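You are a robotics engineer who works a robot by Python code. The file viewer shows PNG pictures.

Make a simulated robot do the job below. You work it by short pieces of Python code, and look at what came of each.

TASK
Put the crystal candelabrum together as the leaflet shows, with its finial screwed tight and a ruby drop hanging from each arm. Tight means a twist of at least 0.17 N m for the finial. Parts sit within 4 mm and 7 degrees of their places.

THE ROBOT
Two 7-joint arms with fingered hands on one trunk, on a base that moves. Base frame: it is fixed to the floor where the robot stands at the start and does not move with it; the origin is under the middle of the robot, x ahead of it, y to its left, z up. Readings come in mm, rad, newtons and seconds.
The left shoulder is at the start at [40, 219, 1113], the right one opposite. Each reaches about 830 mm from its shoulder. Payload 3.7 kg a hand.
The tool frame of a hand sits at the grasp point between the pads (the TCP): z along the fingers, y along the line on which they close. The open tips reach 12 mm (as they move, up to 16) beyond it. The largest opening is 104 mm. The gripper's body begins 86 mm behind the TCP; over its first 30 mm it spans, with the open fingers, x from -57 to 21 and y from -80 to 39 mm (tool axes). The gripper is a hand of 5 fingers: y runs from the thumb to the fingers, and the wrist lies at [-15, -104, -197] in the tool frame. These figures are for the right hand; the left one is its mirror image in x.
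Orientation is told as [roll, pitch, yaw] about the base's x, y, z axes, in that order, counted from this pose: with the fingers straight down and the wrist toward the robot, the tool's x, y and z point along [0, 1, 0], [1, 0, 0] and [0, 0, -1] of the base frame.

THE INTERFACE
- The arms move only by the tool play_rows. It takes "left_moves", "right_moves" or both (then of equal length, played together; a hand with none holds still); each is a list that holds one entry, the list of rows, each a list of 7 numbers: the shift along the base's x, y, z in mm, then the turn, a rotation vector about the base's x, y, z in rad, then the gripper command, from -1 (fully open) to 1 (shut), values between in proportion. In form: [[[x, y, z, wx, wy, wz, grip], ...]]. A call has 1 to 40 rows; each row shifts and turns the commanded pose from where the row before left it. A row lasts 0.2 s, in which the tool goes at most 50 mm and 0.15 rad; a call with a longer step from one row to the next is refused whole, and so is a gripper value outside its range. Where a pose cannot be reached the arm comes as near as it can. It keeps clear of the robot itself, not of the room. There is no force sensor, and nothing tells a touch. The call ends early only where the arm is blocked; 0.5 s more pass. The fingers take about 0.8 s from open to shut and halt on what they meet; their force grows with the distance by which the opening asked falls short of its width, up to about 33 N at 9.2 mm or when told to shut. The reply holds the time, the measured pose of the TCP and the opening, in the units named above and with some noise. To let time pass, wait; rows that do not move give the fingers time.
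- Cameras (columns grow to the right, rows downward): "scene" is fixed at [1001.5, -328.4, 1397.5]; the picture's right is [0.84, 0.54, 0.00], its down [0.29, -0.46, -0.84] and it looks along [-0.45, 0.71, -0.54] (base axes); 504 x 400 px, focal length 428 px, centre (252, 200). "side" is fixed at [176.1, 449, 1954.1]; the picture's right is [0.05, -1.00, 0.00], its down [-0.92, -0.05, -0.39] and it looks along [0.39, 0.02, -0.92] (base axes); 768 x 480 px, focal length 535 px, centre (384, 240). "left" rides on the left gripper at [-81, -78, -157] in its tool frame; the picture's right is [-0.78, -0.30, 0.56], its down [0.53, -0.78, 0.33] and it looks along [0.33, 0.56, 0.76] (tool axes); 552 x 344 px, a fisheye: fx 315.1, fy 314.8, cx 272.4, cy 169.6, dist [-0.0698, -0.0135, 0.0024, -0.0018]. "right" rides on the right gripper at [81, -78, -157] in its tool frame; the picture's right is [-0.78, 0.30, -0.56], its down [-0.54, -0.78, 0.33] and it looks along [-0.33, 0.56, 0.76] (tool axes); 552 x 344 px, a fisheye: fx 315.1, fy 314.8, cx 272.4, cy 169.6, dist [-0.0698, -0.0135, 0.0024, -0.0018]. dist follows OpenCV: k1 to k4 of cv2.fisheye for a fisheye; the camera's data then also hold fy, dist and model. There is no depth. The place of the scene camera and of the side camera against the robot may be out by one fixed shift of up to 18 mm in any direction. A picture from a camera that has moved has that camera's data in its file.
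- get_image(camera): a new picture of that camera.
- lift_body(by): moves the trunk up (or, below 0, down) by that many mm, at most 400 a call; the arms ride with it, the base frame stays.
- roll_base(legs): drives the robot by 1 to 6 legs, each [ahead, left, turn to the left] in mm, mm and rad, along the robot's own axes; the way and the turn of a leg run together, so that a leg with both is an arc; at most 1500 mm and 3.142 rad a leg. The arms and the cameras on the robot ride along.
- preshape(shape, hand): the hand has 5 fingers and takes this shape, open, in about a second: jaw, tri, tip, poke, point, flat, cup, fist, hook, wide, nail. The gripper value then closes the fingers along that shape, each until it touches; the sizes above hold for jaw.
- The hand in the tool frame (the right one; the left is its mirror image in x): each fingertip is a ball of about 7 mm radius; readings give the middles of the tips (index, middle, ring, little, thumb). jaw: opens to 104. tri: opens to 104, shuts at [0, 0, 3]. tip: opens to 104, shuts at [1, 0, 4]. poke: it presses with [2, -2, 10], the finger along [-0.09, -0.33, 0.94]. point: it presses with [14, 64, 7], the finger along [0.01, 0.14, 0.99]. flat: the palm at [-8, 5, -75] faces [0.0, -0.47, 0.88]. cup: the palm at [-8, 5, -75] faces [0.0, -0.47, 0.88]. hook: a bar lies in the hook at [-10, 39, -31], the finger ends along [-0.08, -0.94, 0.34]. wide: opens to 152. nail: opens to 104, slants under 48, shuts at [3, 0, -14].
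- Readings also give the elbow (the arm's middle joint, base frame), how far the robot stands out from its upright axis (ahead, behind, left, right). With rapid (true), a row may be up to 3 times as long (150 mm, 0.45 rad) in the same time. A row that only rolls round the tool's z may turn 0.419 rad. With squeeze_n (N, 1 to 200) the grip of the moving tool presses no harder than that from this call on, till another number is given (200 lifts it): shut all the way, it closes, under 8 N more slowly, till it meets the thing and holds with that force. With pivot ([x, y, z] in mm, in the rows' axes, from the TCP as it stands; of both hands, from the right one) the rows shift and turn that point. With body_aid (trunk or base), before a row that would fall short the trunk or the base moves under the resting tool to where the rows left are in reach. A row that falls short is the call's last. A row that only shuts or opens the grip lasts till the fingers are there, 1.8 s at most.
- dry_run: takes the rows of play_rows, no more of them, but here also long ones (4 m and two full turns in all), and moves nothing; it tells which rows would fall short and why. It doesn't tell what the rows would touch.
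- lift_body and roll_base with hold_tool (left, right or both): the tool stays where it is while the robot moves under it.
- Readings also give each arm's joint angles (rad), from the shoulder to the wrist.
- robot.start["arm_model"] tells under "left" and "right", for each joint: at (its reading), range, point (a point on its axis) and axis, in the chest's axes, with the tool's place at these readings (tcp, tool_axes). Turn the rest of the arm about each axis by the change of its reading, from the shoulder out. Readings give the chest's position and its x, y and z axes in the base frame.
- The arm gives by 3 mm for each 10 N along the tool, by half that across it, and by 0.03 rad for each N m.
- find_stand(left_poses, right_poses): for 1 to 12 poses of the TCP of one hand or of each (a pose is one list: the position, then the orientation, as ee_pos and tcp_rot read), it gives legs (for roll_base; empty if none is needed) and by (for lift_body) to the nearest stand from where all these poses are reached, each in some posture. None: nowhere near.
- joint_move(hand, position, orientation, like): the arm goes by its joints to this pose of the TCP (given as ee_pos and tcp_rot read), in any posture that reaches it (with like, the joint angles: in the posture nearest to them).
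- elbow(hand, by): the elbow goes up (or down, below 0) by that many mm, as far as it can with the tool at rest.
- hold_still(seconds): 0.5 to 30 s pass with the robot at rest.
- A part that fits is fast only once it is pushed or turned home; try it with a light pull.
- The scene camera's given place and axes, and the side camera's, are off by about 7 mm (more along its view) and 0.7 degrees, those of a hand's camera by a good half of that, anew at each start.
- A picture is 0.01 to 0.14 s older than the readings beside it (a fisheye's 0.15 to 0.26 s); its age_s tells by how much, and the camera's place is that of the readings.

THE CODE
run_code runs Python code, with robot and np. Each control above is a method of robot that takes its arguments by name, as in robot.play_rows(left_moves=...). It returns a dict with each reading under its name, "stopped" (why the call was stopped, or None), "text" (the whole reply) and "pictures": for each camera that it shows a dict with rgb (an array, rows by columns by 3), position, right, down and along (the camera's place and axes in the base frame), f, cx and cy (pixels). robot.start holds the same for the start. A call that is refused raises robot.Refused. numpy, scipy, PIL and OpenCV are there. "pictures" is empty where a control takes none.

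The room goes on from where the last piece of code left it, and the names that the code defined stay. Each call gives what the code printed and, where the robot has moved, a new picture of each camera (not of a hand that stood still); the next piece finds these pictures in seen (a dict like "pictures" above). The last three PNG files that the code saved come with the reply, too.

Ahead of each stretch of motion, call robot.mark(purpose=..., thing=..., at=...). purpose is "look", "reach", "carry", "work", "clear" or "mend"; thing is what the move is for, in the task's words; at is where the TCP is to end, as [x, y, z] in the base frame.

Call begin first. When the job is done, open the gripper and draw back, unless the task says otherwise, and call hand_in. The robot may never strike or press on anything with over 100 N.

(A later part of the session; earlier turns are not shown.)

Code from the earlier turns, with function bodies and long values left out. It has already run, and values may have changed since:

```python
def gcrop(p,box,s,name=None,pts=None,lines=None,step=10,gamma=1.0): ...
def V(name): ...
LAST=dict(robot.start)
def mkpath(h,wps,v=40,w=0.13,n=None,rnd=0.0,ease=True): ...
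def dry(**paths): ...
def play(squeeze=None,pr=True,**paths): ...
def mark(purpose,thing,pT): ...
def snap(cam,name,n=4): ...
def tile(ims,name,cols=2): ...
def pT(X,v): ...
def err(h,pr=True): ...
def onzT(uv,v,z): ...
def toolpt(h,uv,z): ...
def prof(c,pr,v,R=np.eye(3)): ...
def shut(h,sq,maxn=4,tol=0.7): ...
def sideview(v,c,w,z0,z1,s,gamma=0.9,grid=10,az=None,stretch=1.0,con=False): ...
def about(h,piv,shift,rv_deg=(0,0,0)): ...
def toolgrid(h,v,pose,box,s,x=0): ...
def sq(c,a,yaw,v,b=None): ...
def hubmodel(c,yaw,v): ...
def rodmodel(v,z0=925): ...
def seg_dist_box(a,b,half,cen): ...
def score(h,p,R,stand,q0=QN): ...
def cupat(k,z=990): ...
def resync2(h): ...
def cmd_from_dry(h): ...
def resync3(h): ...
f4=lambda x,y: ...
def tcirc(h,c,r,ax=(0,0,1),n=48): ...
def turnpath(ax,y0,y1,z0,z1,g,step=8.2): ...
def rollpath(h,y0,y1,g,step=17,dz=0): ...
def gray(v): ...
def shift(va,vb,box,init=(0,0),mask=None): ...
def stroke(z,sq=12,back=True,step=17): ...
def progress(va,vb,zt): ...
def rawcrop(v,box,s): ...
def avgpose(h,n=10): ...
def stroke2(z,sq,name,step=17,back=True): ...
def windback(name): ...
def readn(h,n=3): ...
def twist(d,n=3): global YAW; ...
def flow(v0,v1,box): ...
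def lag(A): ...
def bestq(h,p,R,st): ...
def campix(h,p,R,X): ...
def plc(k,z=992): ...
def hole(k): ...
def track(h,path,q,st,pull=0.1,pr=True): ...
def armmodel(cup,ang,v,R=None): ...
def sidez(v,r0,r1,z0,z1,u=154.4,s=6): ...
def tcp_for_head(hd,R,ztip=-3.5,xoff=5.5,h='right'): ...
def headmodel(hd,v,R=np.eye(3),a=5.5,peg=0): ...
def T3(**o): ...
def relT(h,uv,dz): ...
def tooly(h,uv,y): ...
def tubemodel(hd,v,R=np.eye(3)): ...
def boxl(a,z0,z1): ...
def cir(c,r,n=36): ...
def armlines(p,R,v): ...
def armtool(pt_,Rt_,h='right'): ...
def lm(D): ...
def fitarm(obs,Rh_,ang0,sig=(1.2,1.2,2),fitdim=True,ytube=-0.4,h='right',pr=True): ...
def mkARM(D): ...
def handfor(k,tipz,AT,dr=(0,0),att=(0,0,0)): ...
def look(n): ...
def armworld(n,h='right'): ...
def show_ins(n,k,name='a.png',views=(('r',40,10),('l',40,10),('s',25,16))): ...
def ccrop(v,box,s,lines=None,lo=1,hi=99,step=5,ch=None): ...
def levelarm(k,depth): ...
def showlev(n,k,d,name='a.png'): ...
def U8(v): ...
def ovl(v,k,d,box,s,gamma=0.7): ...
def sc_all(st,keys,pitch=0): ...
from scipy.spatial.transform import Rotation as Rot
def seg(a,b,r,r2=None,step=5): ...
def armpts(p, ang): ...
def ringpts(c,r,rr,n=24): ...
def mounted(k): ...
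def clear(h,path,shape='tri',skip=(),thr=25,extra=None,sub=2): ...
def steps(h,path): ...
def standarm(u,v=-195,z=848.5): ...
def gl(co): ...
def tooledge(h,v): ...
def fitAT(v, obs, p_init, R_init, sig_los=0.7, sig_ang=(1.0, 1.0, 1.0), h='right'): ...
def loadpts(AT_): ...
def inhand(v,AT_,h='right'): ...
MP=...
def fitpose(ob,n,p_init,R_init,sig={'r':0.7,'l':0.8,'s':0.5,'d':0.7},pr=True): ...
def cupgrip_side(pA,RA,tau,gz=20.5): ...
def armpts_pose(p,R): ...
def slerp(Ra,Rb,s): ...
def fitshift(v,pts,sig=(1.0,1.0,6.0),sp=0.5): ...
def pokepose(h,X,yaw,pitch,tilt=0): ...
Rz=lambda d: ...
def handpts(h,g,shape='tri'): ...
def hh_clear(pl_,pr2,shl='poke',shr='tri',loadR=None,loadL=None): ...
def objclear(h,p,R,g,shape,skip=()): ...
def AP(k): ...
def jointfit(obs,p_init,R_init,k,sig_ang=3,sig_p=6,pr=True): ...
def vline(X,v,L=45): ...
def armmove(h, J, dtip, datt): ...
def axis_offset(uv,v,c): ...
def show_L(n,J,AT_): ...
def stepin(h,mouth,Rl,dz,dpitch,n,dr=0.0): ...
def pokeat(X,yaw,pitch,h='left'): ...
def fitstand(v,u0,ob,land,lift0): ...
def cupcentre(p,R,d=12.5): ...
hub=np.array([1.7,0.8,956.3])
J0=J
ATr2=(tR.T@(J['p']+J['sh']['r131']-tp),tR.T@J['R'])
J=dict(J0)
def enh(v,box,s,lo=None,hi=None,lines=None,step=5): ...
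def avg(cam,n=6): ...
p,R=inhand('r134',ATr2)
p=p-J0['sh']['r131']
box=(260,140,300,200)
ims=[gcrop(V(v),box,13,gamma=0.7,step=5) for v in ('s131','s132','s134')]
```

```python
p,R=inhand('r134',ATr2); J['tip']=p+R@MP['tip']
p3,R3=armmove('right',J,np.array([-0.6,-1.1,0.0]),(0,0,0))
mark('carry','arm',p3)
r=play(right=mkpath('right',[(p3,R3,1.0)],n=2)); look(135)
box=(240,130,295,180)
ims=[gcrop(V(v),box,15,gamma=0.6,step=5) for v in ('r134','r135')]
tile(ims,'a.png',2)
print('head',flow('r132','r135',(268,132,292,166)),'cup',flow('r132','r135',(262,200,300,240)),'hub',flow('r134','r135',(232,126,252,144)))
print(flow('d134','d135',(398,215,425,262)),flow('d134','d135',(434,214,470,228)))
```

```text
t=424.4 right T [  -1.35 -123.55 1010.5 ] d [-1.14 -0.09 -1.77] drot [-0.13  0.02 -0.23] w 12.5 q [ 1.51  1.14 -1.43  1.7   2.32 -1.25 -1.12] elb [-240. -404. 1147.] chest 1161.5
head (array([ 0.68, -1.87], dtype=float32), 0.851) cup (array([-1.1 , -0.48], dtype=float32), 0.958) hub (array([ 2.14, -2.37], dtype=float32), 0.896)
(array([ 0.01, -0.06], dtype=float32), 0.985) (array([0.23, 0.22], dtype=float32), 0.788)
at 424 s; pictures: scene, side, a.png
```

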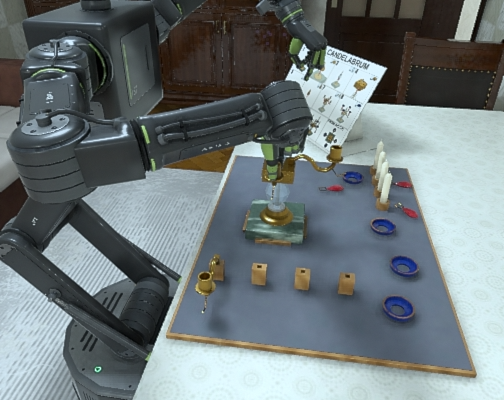

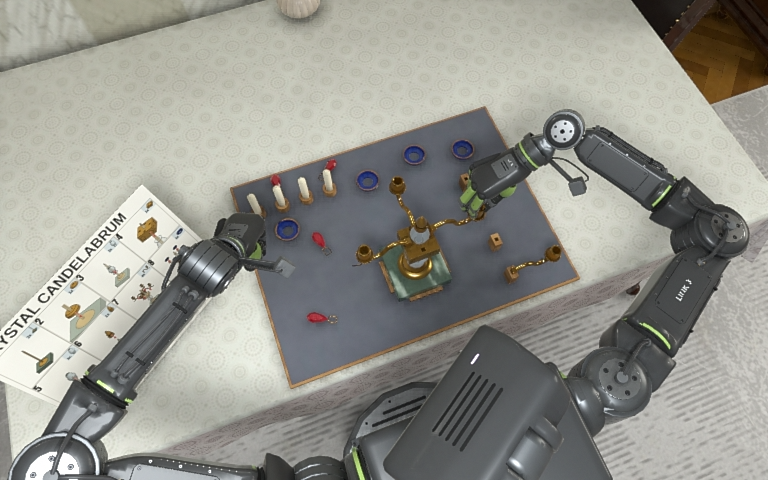

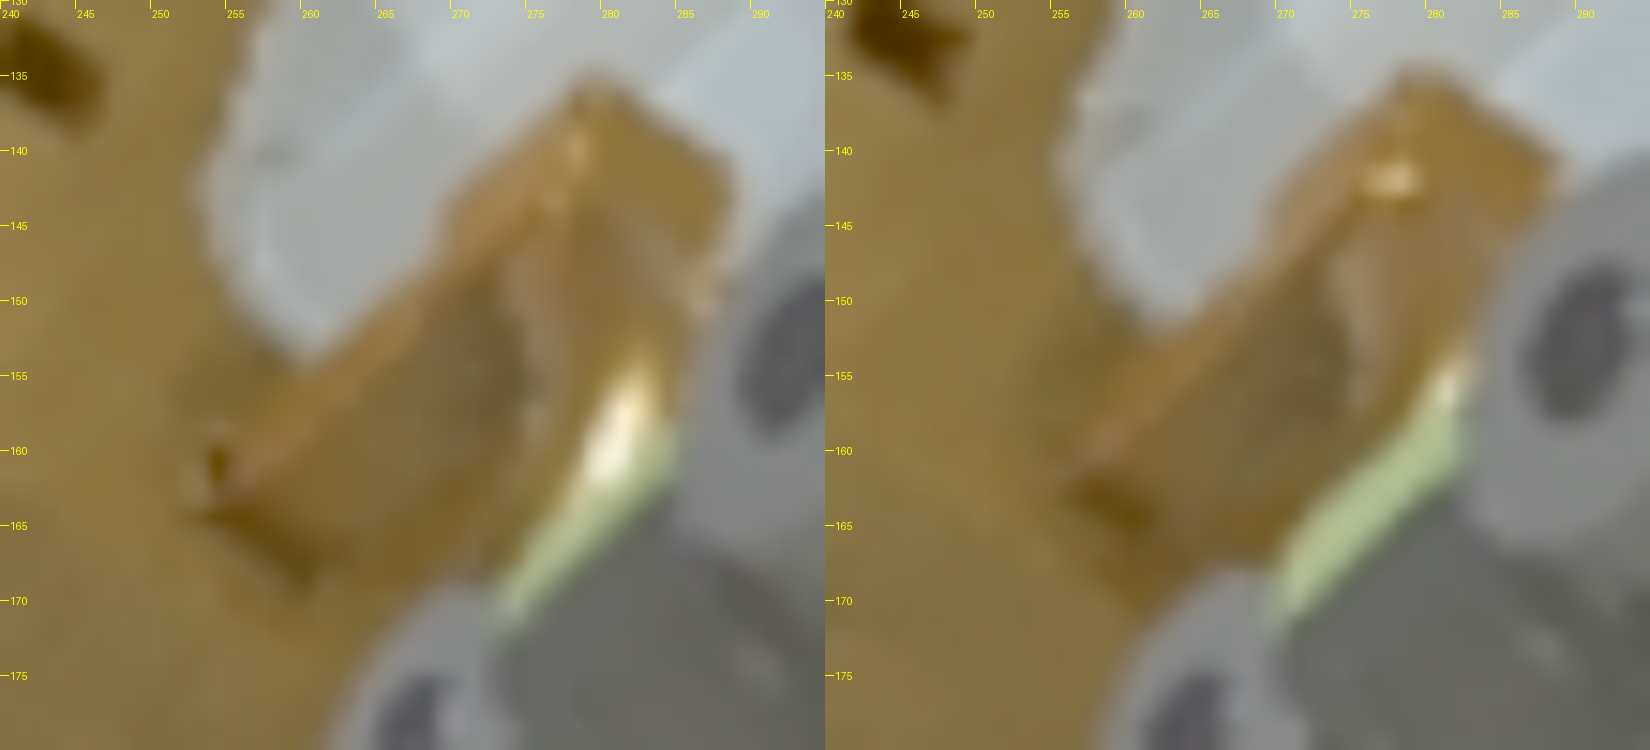

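```python
f_hub=np.array(flow('r131','r131',(228,124,244,142))[0])
p,R=inhand('r135',ATr2)
ims=[gcrop(V('r135'),(205,100,305,200),9,gamma=0.6,lines=armlines(p,R,'r135')+hubmodel(hub+J0['sh']['r131'],0,'r135')),gcrop(V('r135'),(205,100,305,200),9,gamma=0.6)]
tile(ims,'a.png',2)
ims=[gcrop(V('d135'),(412,200,492,246),12,gamma=0.7,lines=armlines(p-J0['sh']['r131']+J0['sh']['d131'],R,'d135')),gcrop(V('d135'),(412,200,492,246),12,gamma=0.7)]
ims+=[gcrop(V('s135'),(255,150,305,205),10,gamma=0.7,lines=armlines(p-J0['sh']['r131']+J0['sh']['s131'],R,'s135')),gcrop(V('s135'),(255,150,305,205),10,gamma=0.7)]
tile(ims,'b.png',2)
print(np.round(p+R@MP['tip']-hub-J0['sh']['r131'],1), Rot.from_matrix(J0['Rl'].T@R).as_rotvec(degrees=True))
```

```text
[ -3.6 -26.2  -3.9] [3.81 0.61 0.05]
at 424 s; pictures: a.png, b.png
```

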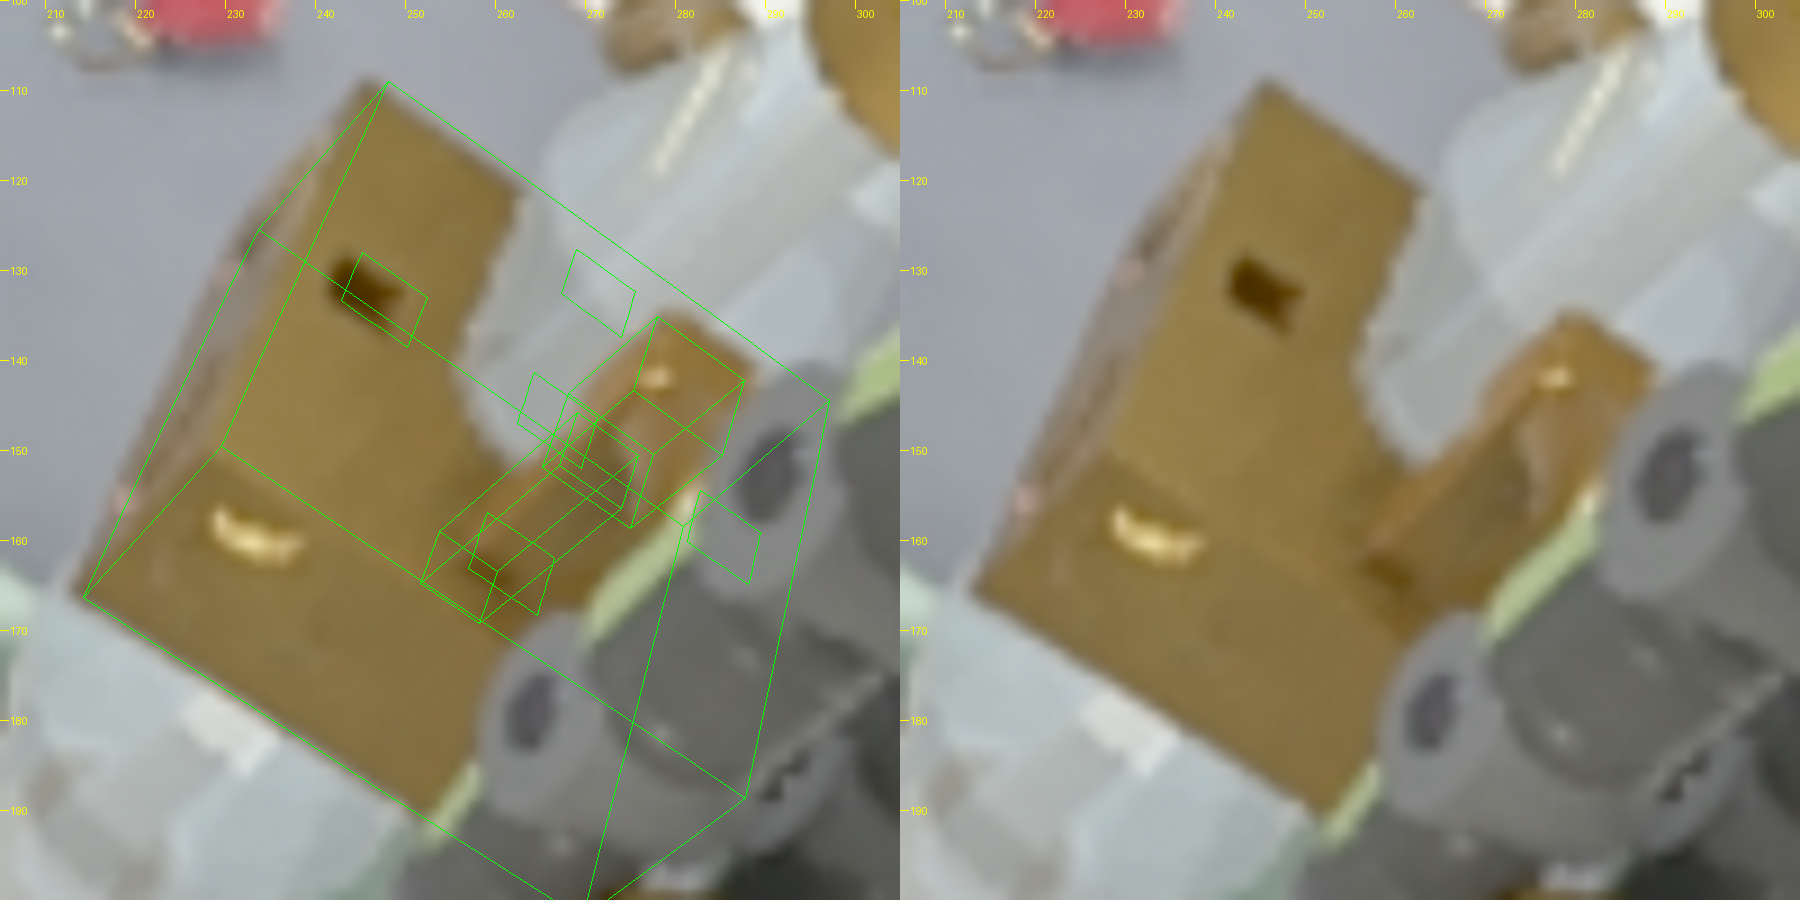

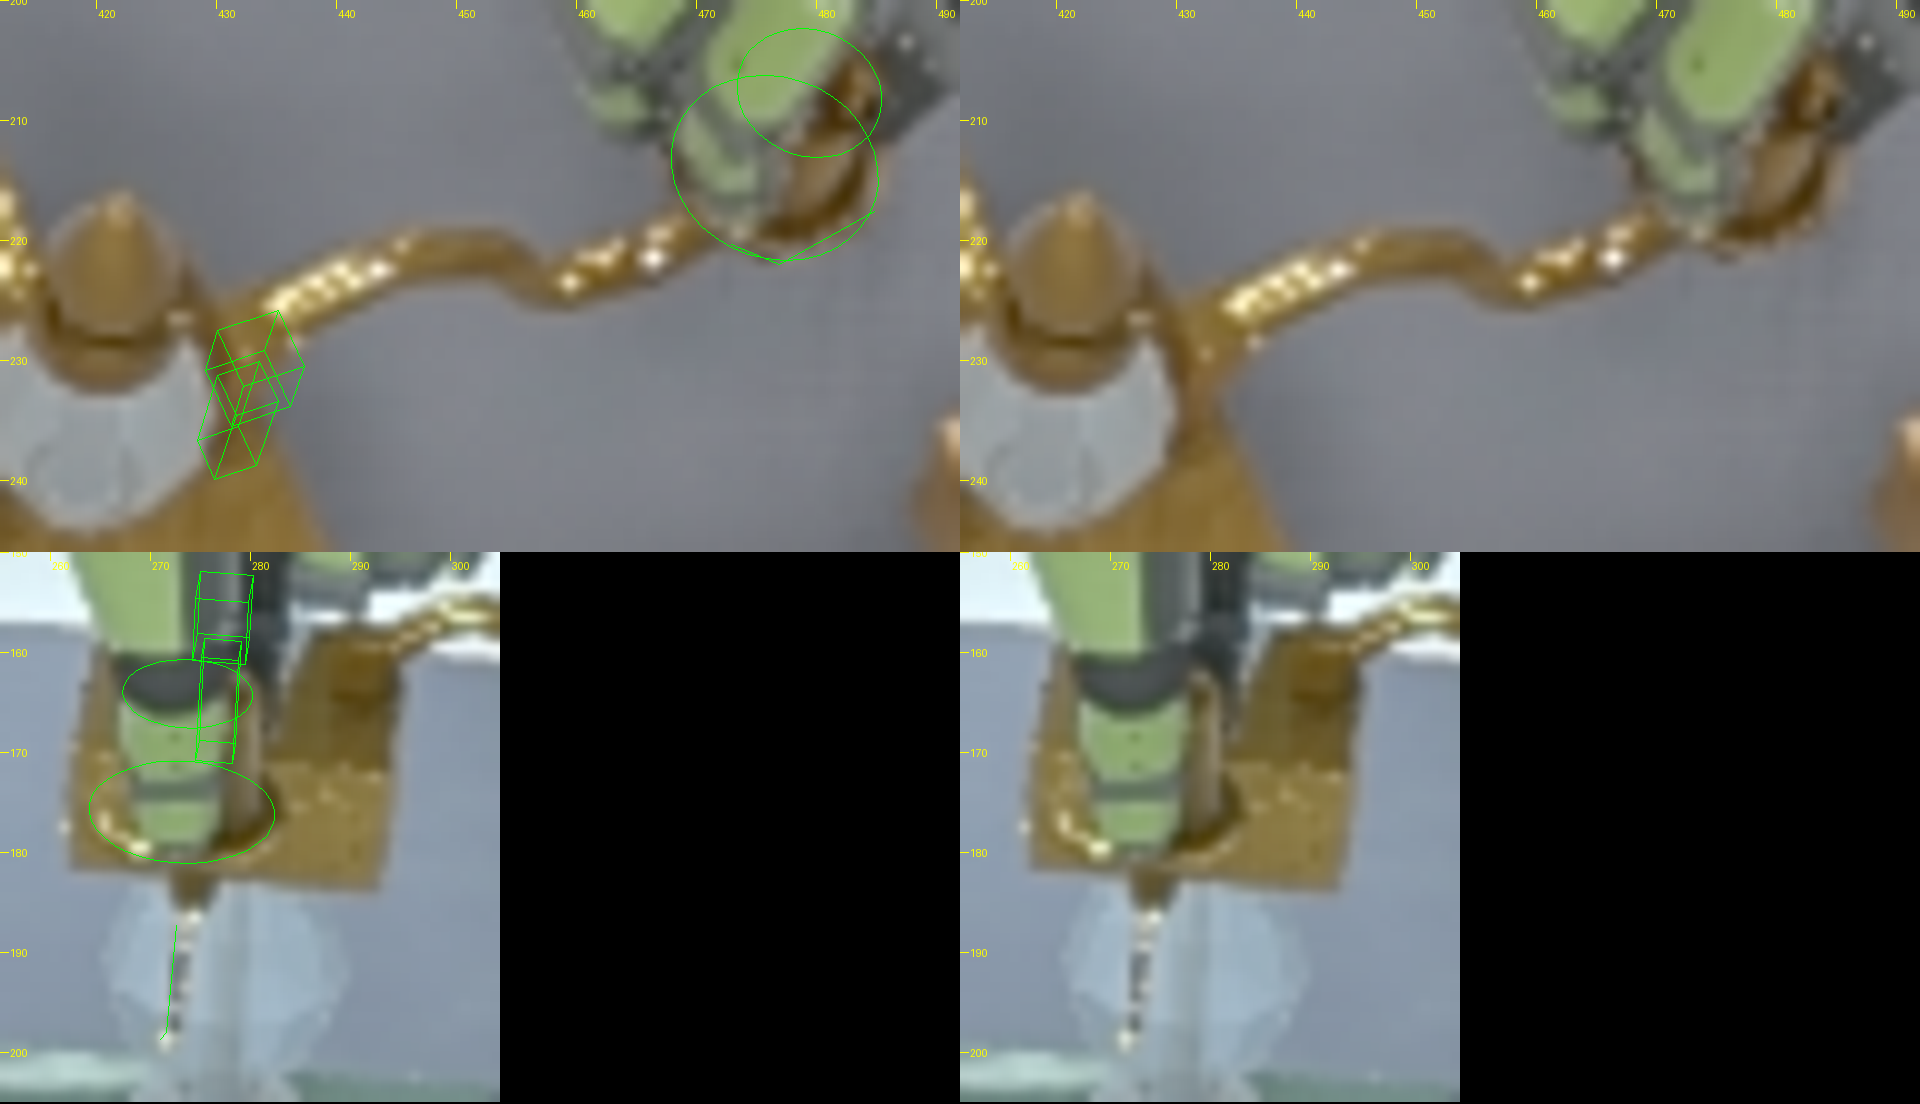

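```python
mouth=hub+J0['sh']['r131']+[0,-24,0]
path=stepin('right',mouth,J0['Rl'],3.5,-0.8,3)
path=[(a+np.array([0.4,0.2,0])*(i+1)/3,b,g) for i,(a,b,g) in enumerate(path)]
mark('carry','arm',path[-1][0])
r=play(right=path); look(136)
box=(240,120,295,180)
ims=[gcrop(V(v),box,15,gamma=0.6,step=5) for v in ('r135','r136')]
tile(ims,'a.png',2)
print('head',flow('r132','r136',(268,132,286,160)),'cup',flow('r132','r136',(262,200,300,240)),'hub',flow('r135','r136',(234,122,254,142)))
print(flow('d135','d136',(398,215,425,262)),flow('d135','d136',(434,214,450,230)))
```

```text
t=425.2 right T [   0.12 -123.45 1009.6 ] d [-0.06 -1.   -0.6 ] drot [-0.02  0.01 -0.06] w 11.8 q [ 1.51  1.13 -1.43  1.7   2.31 -1.26 -1.11] elb [-241. -401. 1149.] chest 1161.5
head (array([-9.21, 13.86], dtype=float32), 0.796) cup None hub (array([ 1.28, -0.07], dtype=float32), 0.903)
(array([-0.01,  0.13], dtype=float32), 0.974) None
at 425 s; pictures: scene, side, a.png
```

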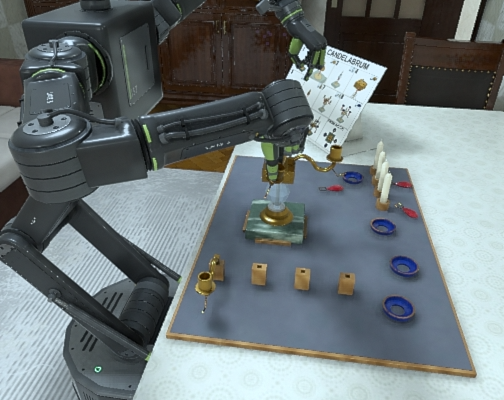

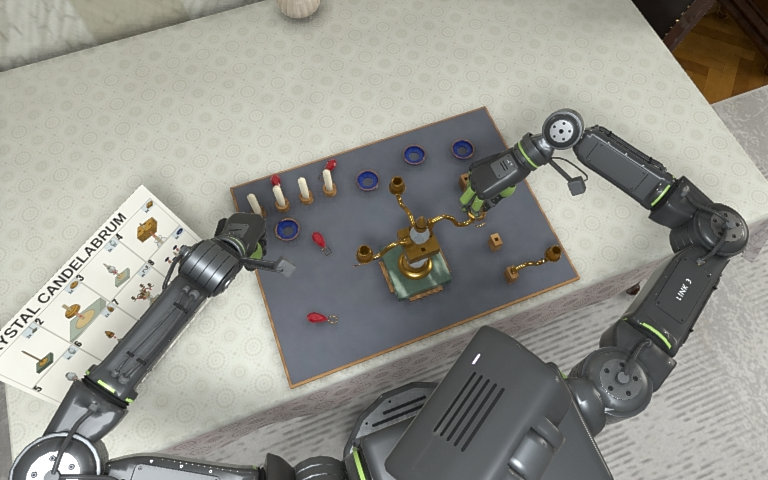

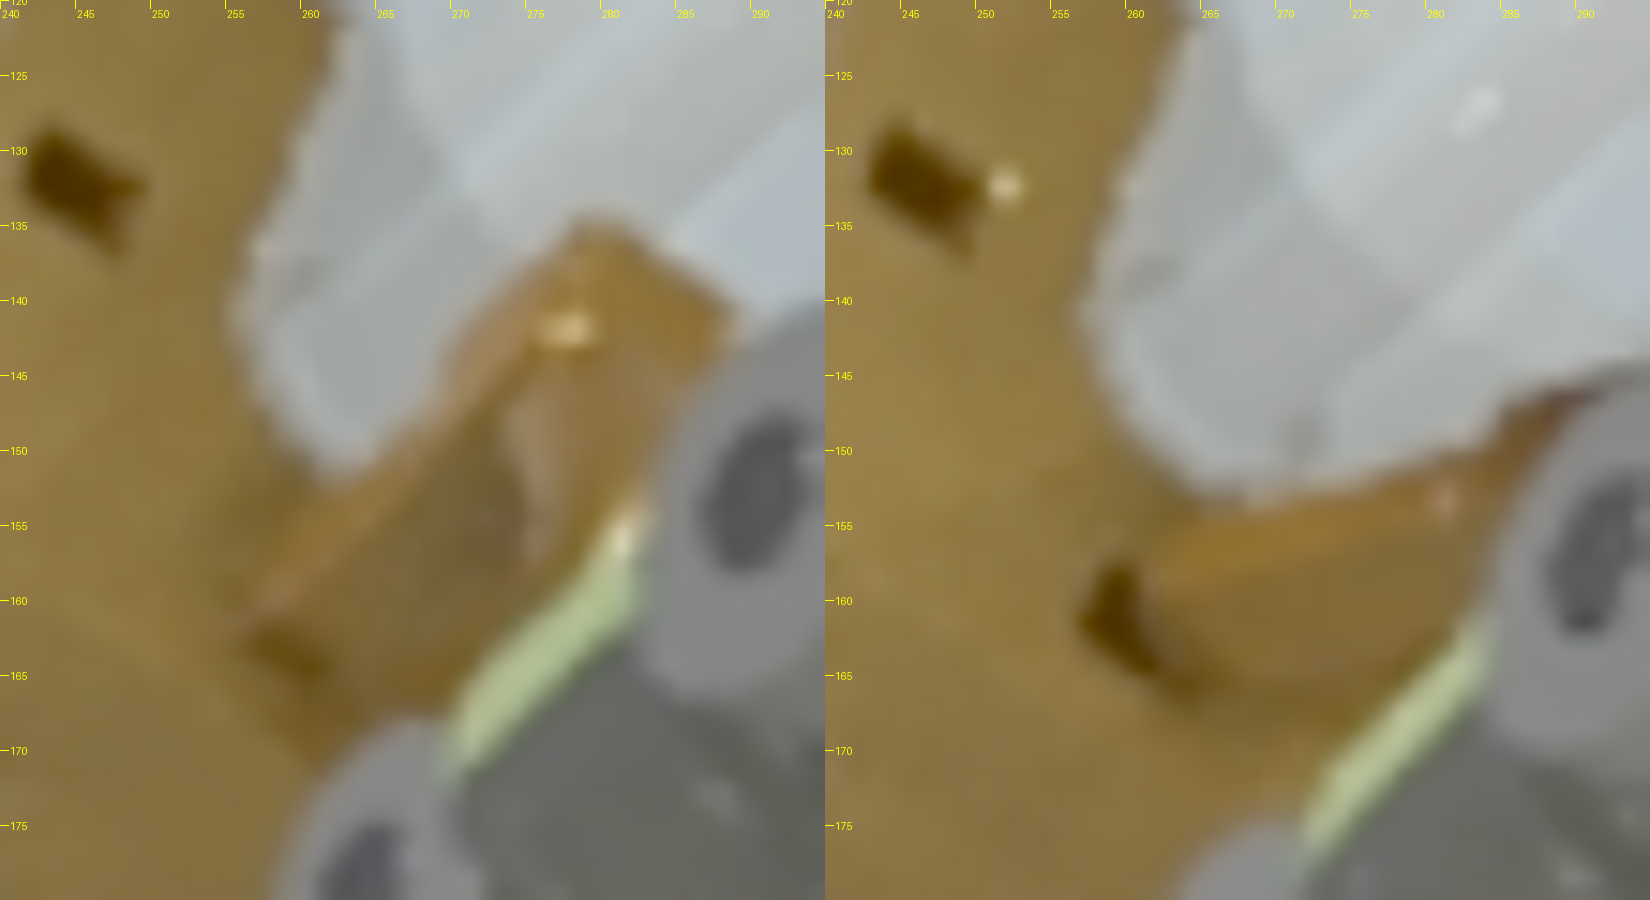

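```python
gcrop(V('r136'),(190,90,370,300),5,'a.png',gamma=0.7)
ims=[gcrop(V('d136'),(402,195,502,250),10,gamma=0.7),gcrop(V('s136'),(250,140,310,205),10,gamma=0.7)]
tile(ims,'b.png',2)
print({k:LAST[k] for k in LAST if 'right' in k and ('tip' in k or 'finger' in k)})
```

```text
{'right_fingertips': [[8.6, 5.8, 3.0], [-8.6, 15.1, 2.8], [-25.1, -4.2, -66.1], [-36.5, -5.9, -70.9], [0.2, -16.9, 1.9]]}
at 425 s; pictures: a.png, b.png
```

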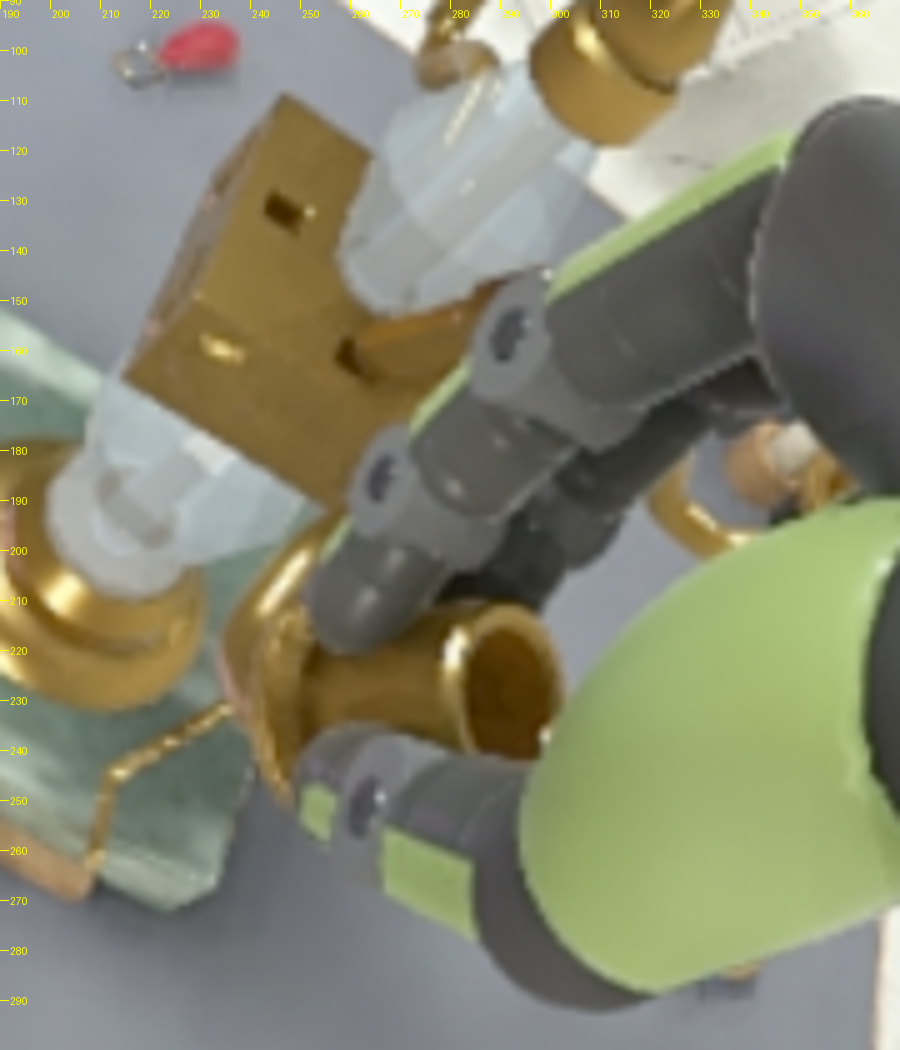

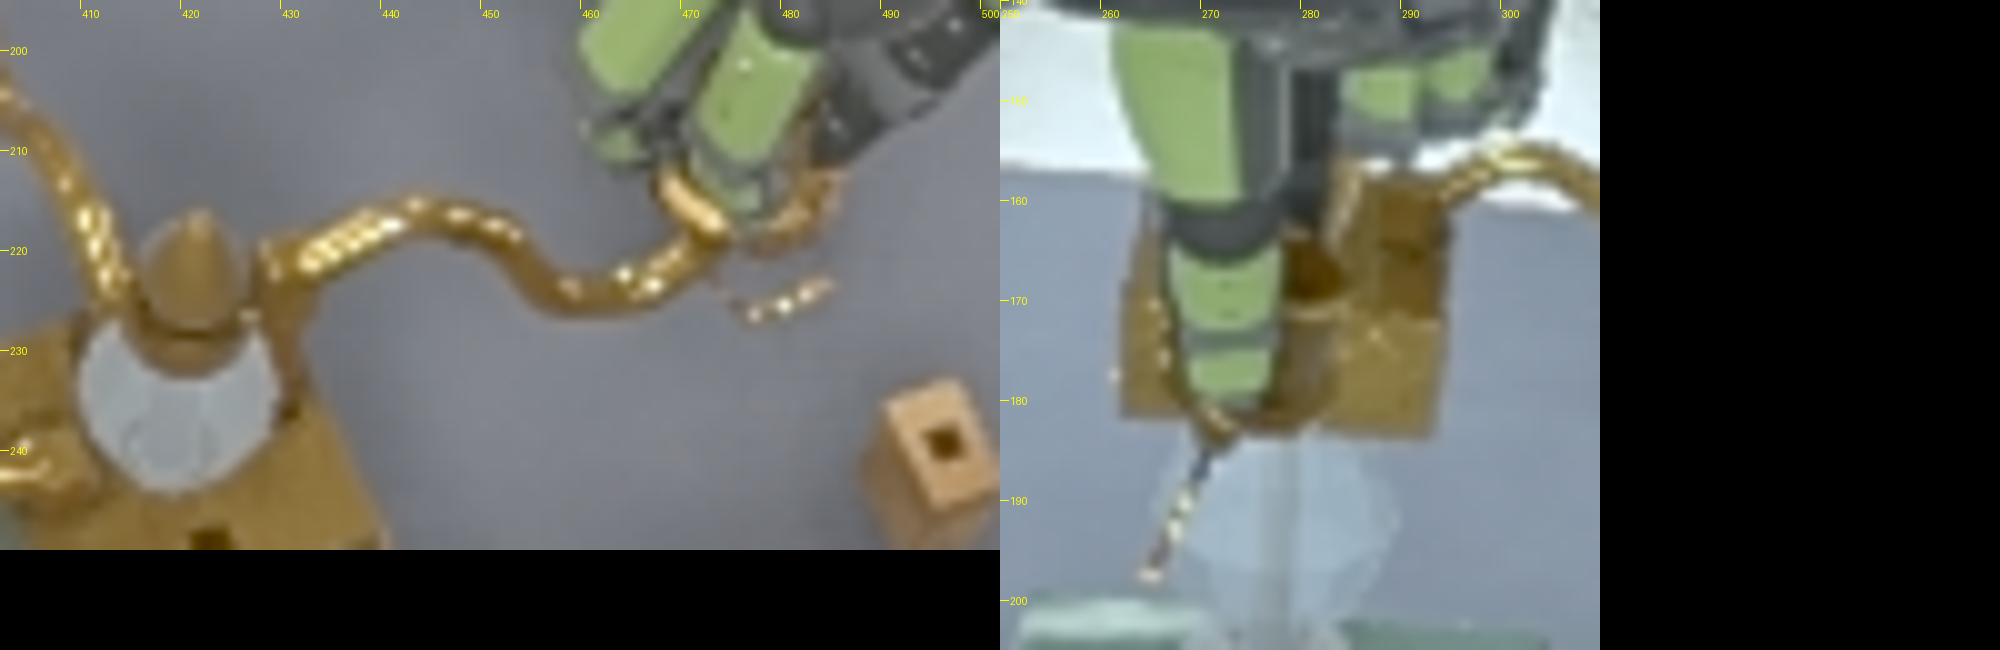

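```python
p,R=inhand('r136',ATr2)
Rg=Rot.from_euler('y',22,degrees=True).as_matrix()@R; pg=hub+[2,-24,0]-Rg@MP['tip']
obs={'r136':{'cup':(292,226.5,1.0),'hb':(212.3,245.5,1.5),'ht':(208.5,263,1.5),'p--':(260.5,160.5,0.8),'p+-':(265,166.5,1.2),'b-+':(285.5,147.3,1.0),'hN':(246.4,132.5,0.4),'cNL':(246.8,108.3),'bNR':(213.3,165.5)},
     'd136':{'hN':(423.3,249.5,0.4),'cNL':(409.5,259.8),'cNR':(440,249),'cFL':(397,231),'head':(430.7,221.5,0.8),'ht':(485,223.3,0.8),'hb':(476.5,226.5,1.0)},
     's136':{'bNR':(261.8,181.8),'cFR':(294.5,172,0.8),'cup':(279,167.3,0.8),'ht':(265,197.5,0.7)}}
J=jointfit(obs,pg,Rg,'R',sig_ang=15); J['n']=136
ims=[]
for v,box,s in (('r136',(195,120,325,275),6),('d136',(412,200,492,246),11),('s136',(250,140,310,205),10)):
    ims.append(gcrop(V(v),box,s,gamma=0.6,lines=armlines(J['p']+J['sh'][v],J['R'],v)+hubmodel(hub+J['sh'][v],0,v)))
tile(ims,'a.png',2)
tp,tR=tooledge('right','r136'); ATr3=(tR.T@(J['p']+J['sh']['r136']-tp),tR.T@J['R'])
for nm,A in (('before',ATr2),('now',ATr3)):
    print(nm,'cup top',np.round(A[0]+A[1]@MP['cup'],1),'flange',np.round(A[0]+A[1]@MP['fl'],1),'axis',np.round(A[1][:,2],2))
    for t in LAST['right_fingertips']:
        q=A[1].T@(np.array(t)-A[0])-MP['cup']; print('   ',np.round(q,1),round(np.hypot(*q[:2]),1))
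```

```text
res [-0.9  1.  -0.8  0.3  0.4 -0.5  0.3  0.1  0.1  0.3 -0.9 -0.5  0.7 -0.3  0.9 -0.8 -0.5  0.4 -0.1  0.9  0.2  0.1  1.1 -0.9  0.   0.  -1.4 -0.7 -0.1 -0.7  0.3  0.5 -0.5  1.1 -0.5  0.7  0.4 -1.8  0.3 -0.7]
hub yaw 0.47 cam shifts {'r136': array([ 0.3,  0.9, -1.3]), 'd136': array([-0.2,  0.8, -0.5]), 's136': array([ 0.6, -0.8, -1.5])}
tip-hole [2.9  2.51 1.31] att (cup down+, roll, yaw) [ 6.68 18.03 -9.48] sd [0.72 0.82 0.97 0.42 0.79 0.39]
before cup top [-2.4  3.1 -7. ] flange [-2.8 -0.7 18.9] axis [ 0.01  0.14 -0.99]
    [-11.2   4.   -9.3] 11.9
    [ 5.9 13.3 -8. ] 14.6
    [ 23.6 -15.5  57.2] 28.2
    [ 35.  -17.7  61.5] 39.3
    [ -2.5 -18.6 -11.6] 18.7
now cup top [-11.3   2.1  -6. ] flange [-4.1  0.9 19.1] axis [-0.28  0.05 -0.96]
    [-17.2   0.7 -13.9] 17.2
    [-3.  13.1 -8.5] 13.4
    [-1.3 -9.6 61.3] 9.7
    [ 8.6 -9.6 68.9] 12.9
    [ -4.7 -19.9 -11.6] 20.5
at 425 s; pictures: a.png
```

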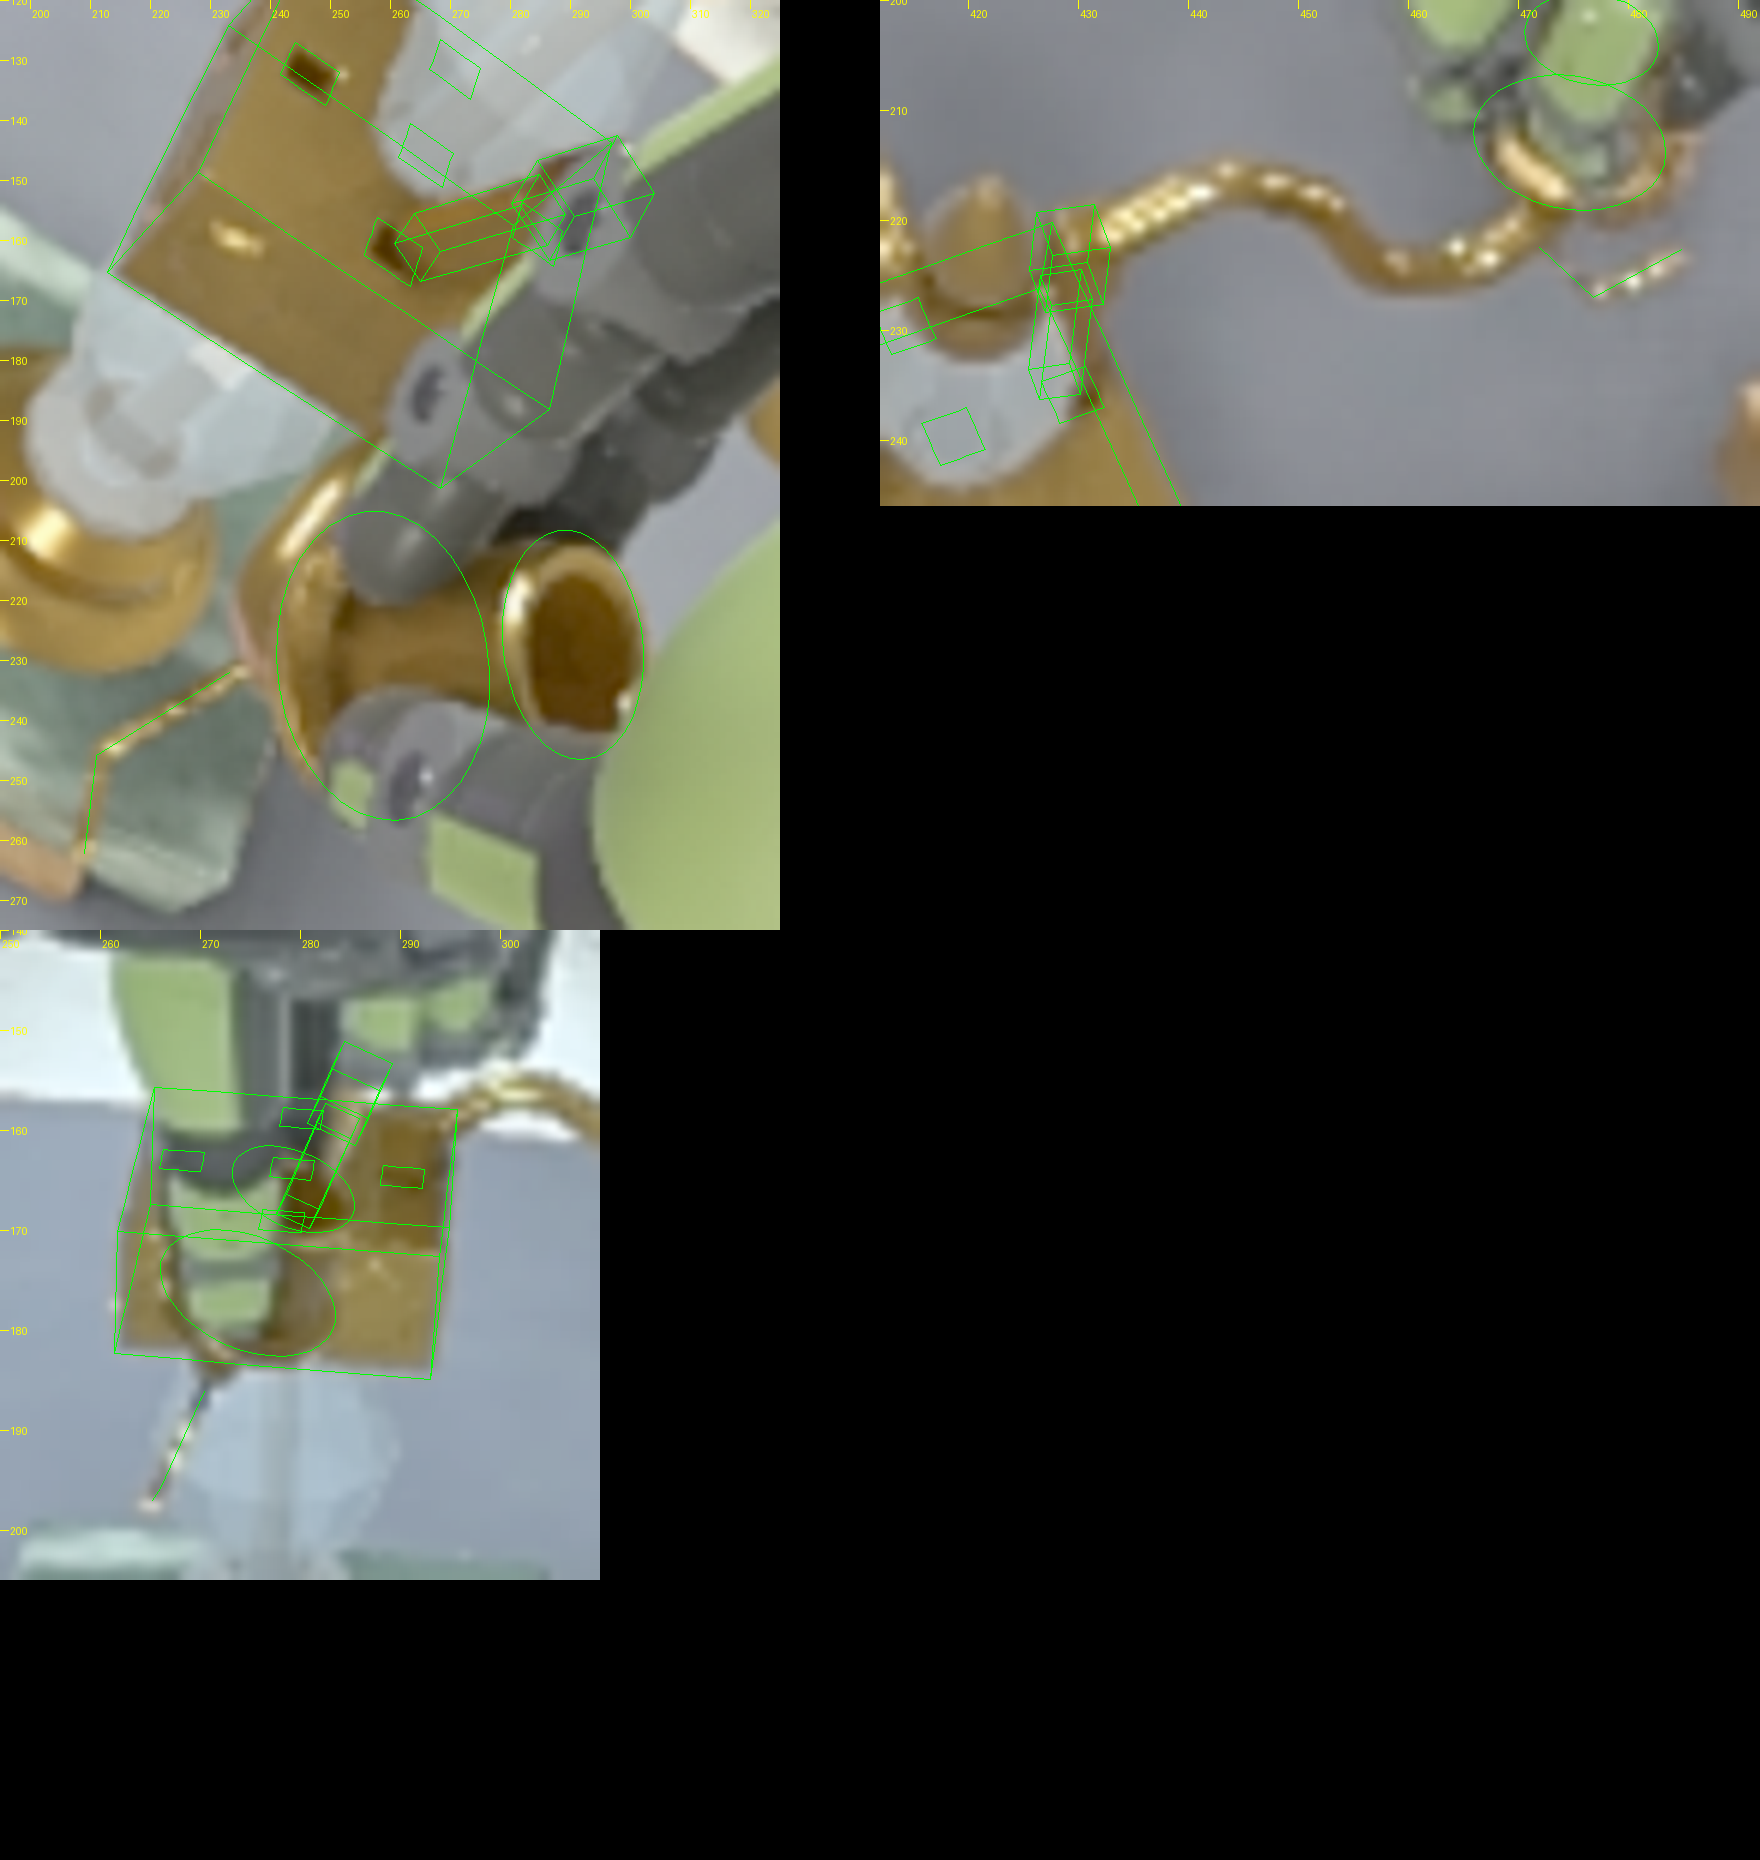

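```python
Rl=J['Rl']; Rt=Rl@Rot.from_euler('x',5.0,degrees=True).as_matrix()
rv=Rot.from_matrix(Rt@J['R'].T).as_rotvec(degrees=True); print(rv)
piv=J['tip']+J['sh']['r136']
dt=np.array([-2.9,-4.7,2.2])
path=[]
for s,sv in zip([0.06,0.18,0.35,0.55,0.75,0.9,0.97,1.0],[0.3,0.6,0.8,0.9,1,1,1,1]):
    d=dt*np.array([s,sv,sv]); a,b=about('right',piv,d,rv*s)[:2]; path.append((a,b,1.0))
print(np.round(path[-1][0],1)); print(dry(right=path)); print(clear('right',path,'tri'))
```

```text
[ -1.58 -18.43   8.68]
[  -4.7 -126.6 1013.3]
every row is in reach
right fingertips at the last pose, as now bent (base frame): [[658.0, 293.0, 1007.0], [667.0, 310.0, 1014.0], [680.0, 284.0, 1081.0], [689.0, 288.0, 1089.0], [678.0, 280.0, 1007.0]]
right 8 rows; close: {}
None
at 425 s; pictures: scene, side
```

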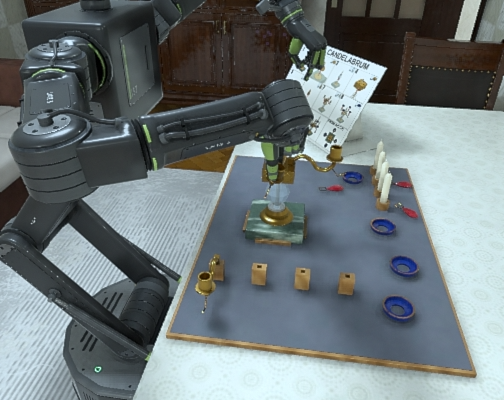

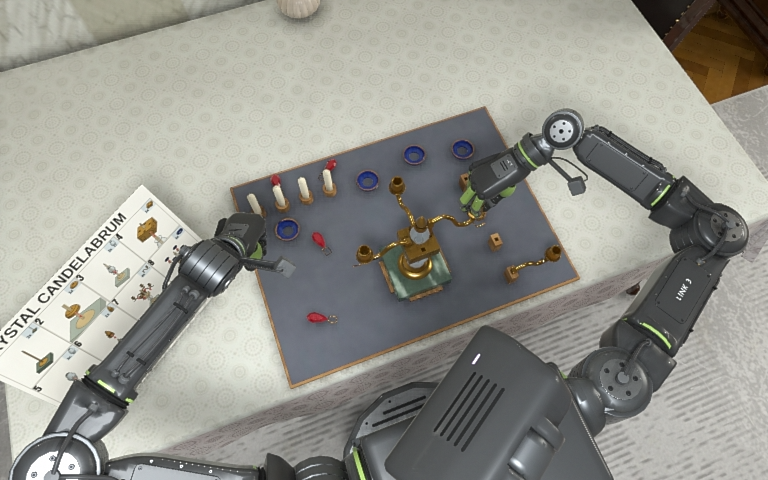

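```python
mark('mend','arm',path[-1][0])
r=play(right=path); look(137)
print(LAST['right_fingertips'])
p,R=inhand('r137',ATr3); print(np.round(p+R@MP['tip']-hub,1), Rot.from_matrix(Rl.T@R).as_rotvec(degrees=True))
print('peg',flow('r136','r137',(268,152,284,166)),'cup',flow('r136','r137',(270,205,303,240)))
ims=[gcrop(V('r137'),(195,110,325,275),6,gamma=0.6),gcrop(V('r137'),(195,110,325,275),6,gamma=0.6,lines=armlines(p,R,'r137')+hubmodel(hub+J['sh']['r136'],0,'r137'))]
tile(ims,'a.png',2)
ims=[gcrop(V('d137'),(402,195,502,250),10,gamma=0.7),gcrop(V('s137'),(250,140,310,205),10,gamma=0.7)]
tile(ims,'b.png',2)
```

```text
t=427.2 right T [  -4.2  -125.44 1011.8 ] d [ 0.54  1.12 -1.51] drot [ 0.17  0.11 -0.17] w 12.7 q [ 1.48  1.24 -1.36  1.87  2.22 -1.16 -1.35] elb [-267. -415. 1147.] chest 1161.5
[[9.5, 7.4, 2.7], [-8.0, 15.5, 3.4], [-25.1, -4.2, -66.1], [-36.5, -5.9, -70.9], [1.3, -13.4, 2.6]]
[  2.2 -24.9   3. ] [ 5.27  0.03 -0.14]
peg (array([-2.65,  1.45], dtype=float32), 0.374) cup (array([-0.34, -2.9 ], dtype=float32), 0.716)
at 427 s; pictures: scene, right, side, a.png, b.png
```

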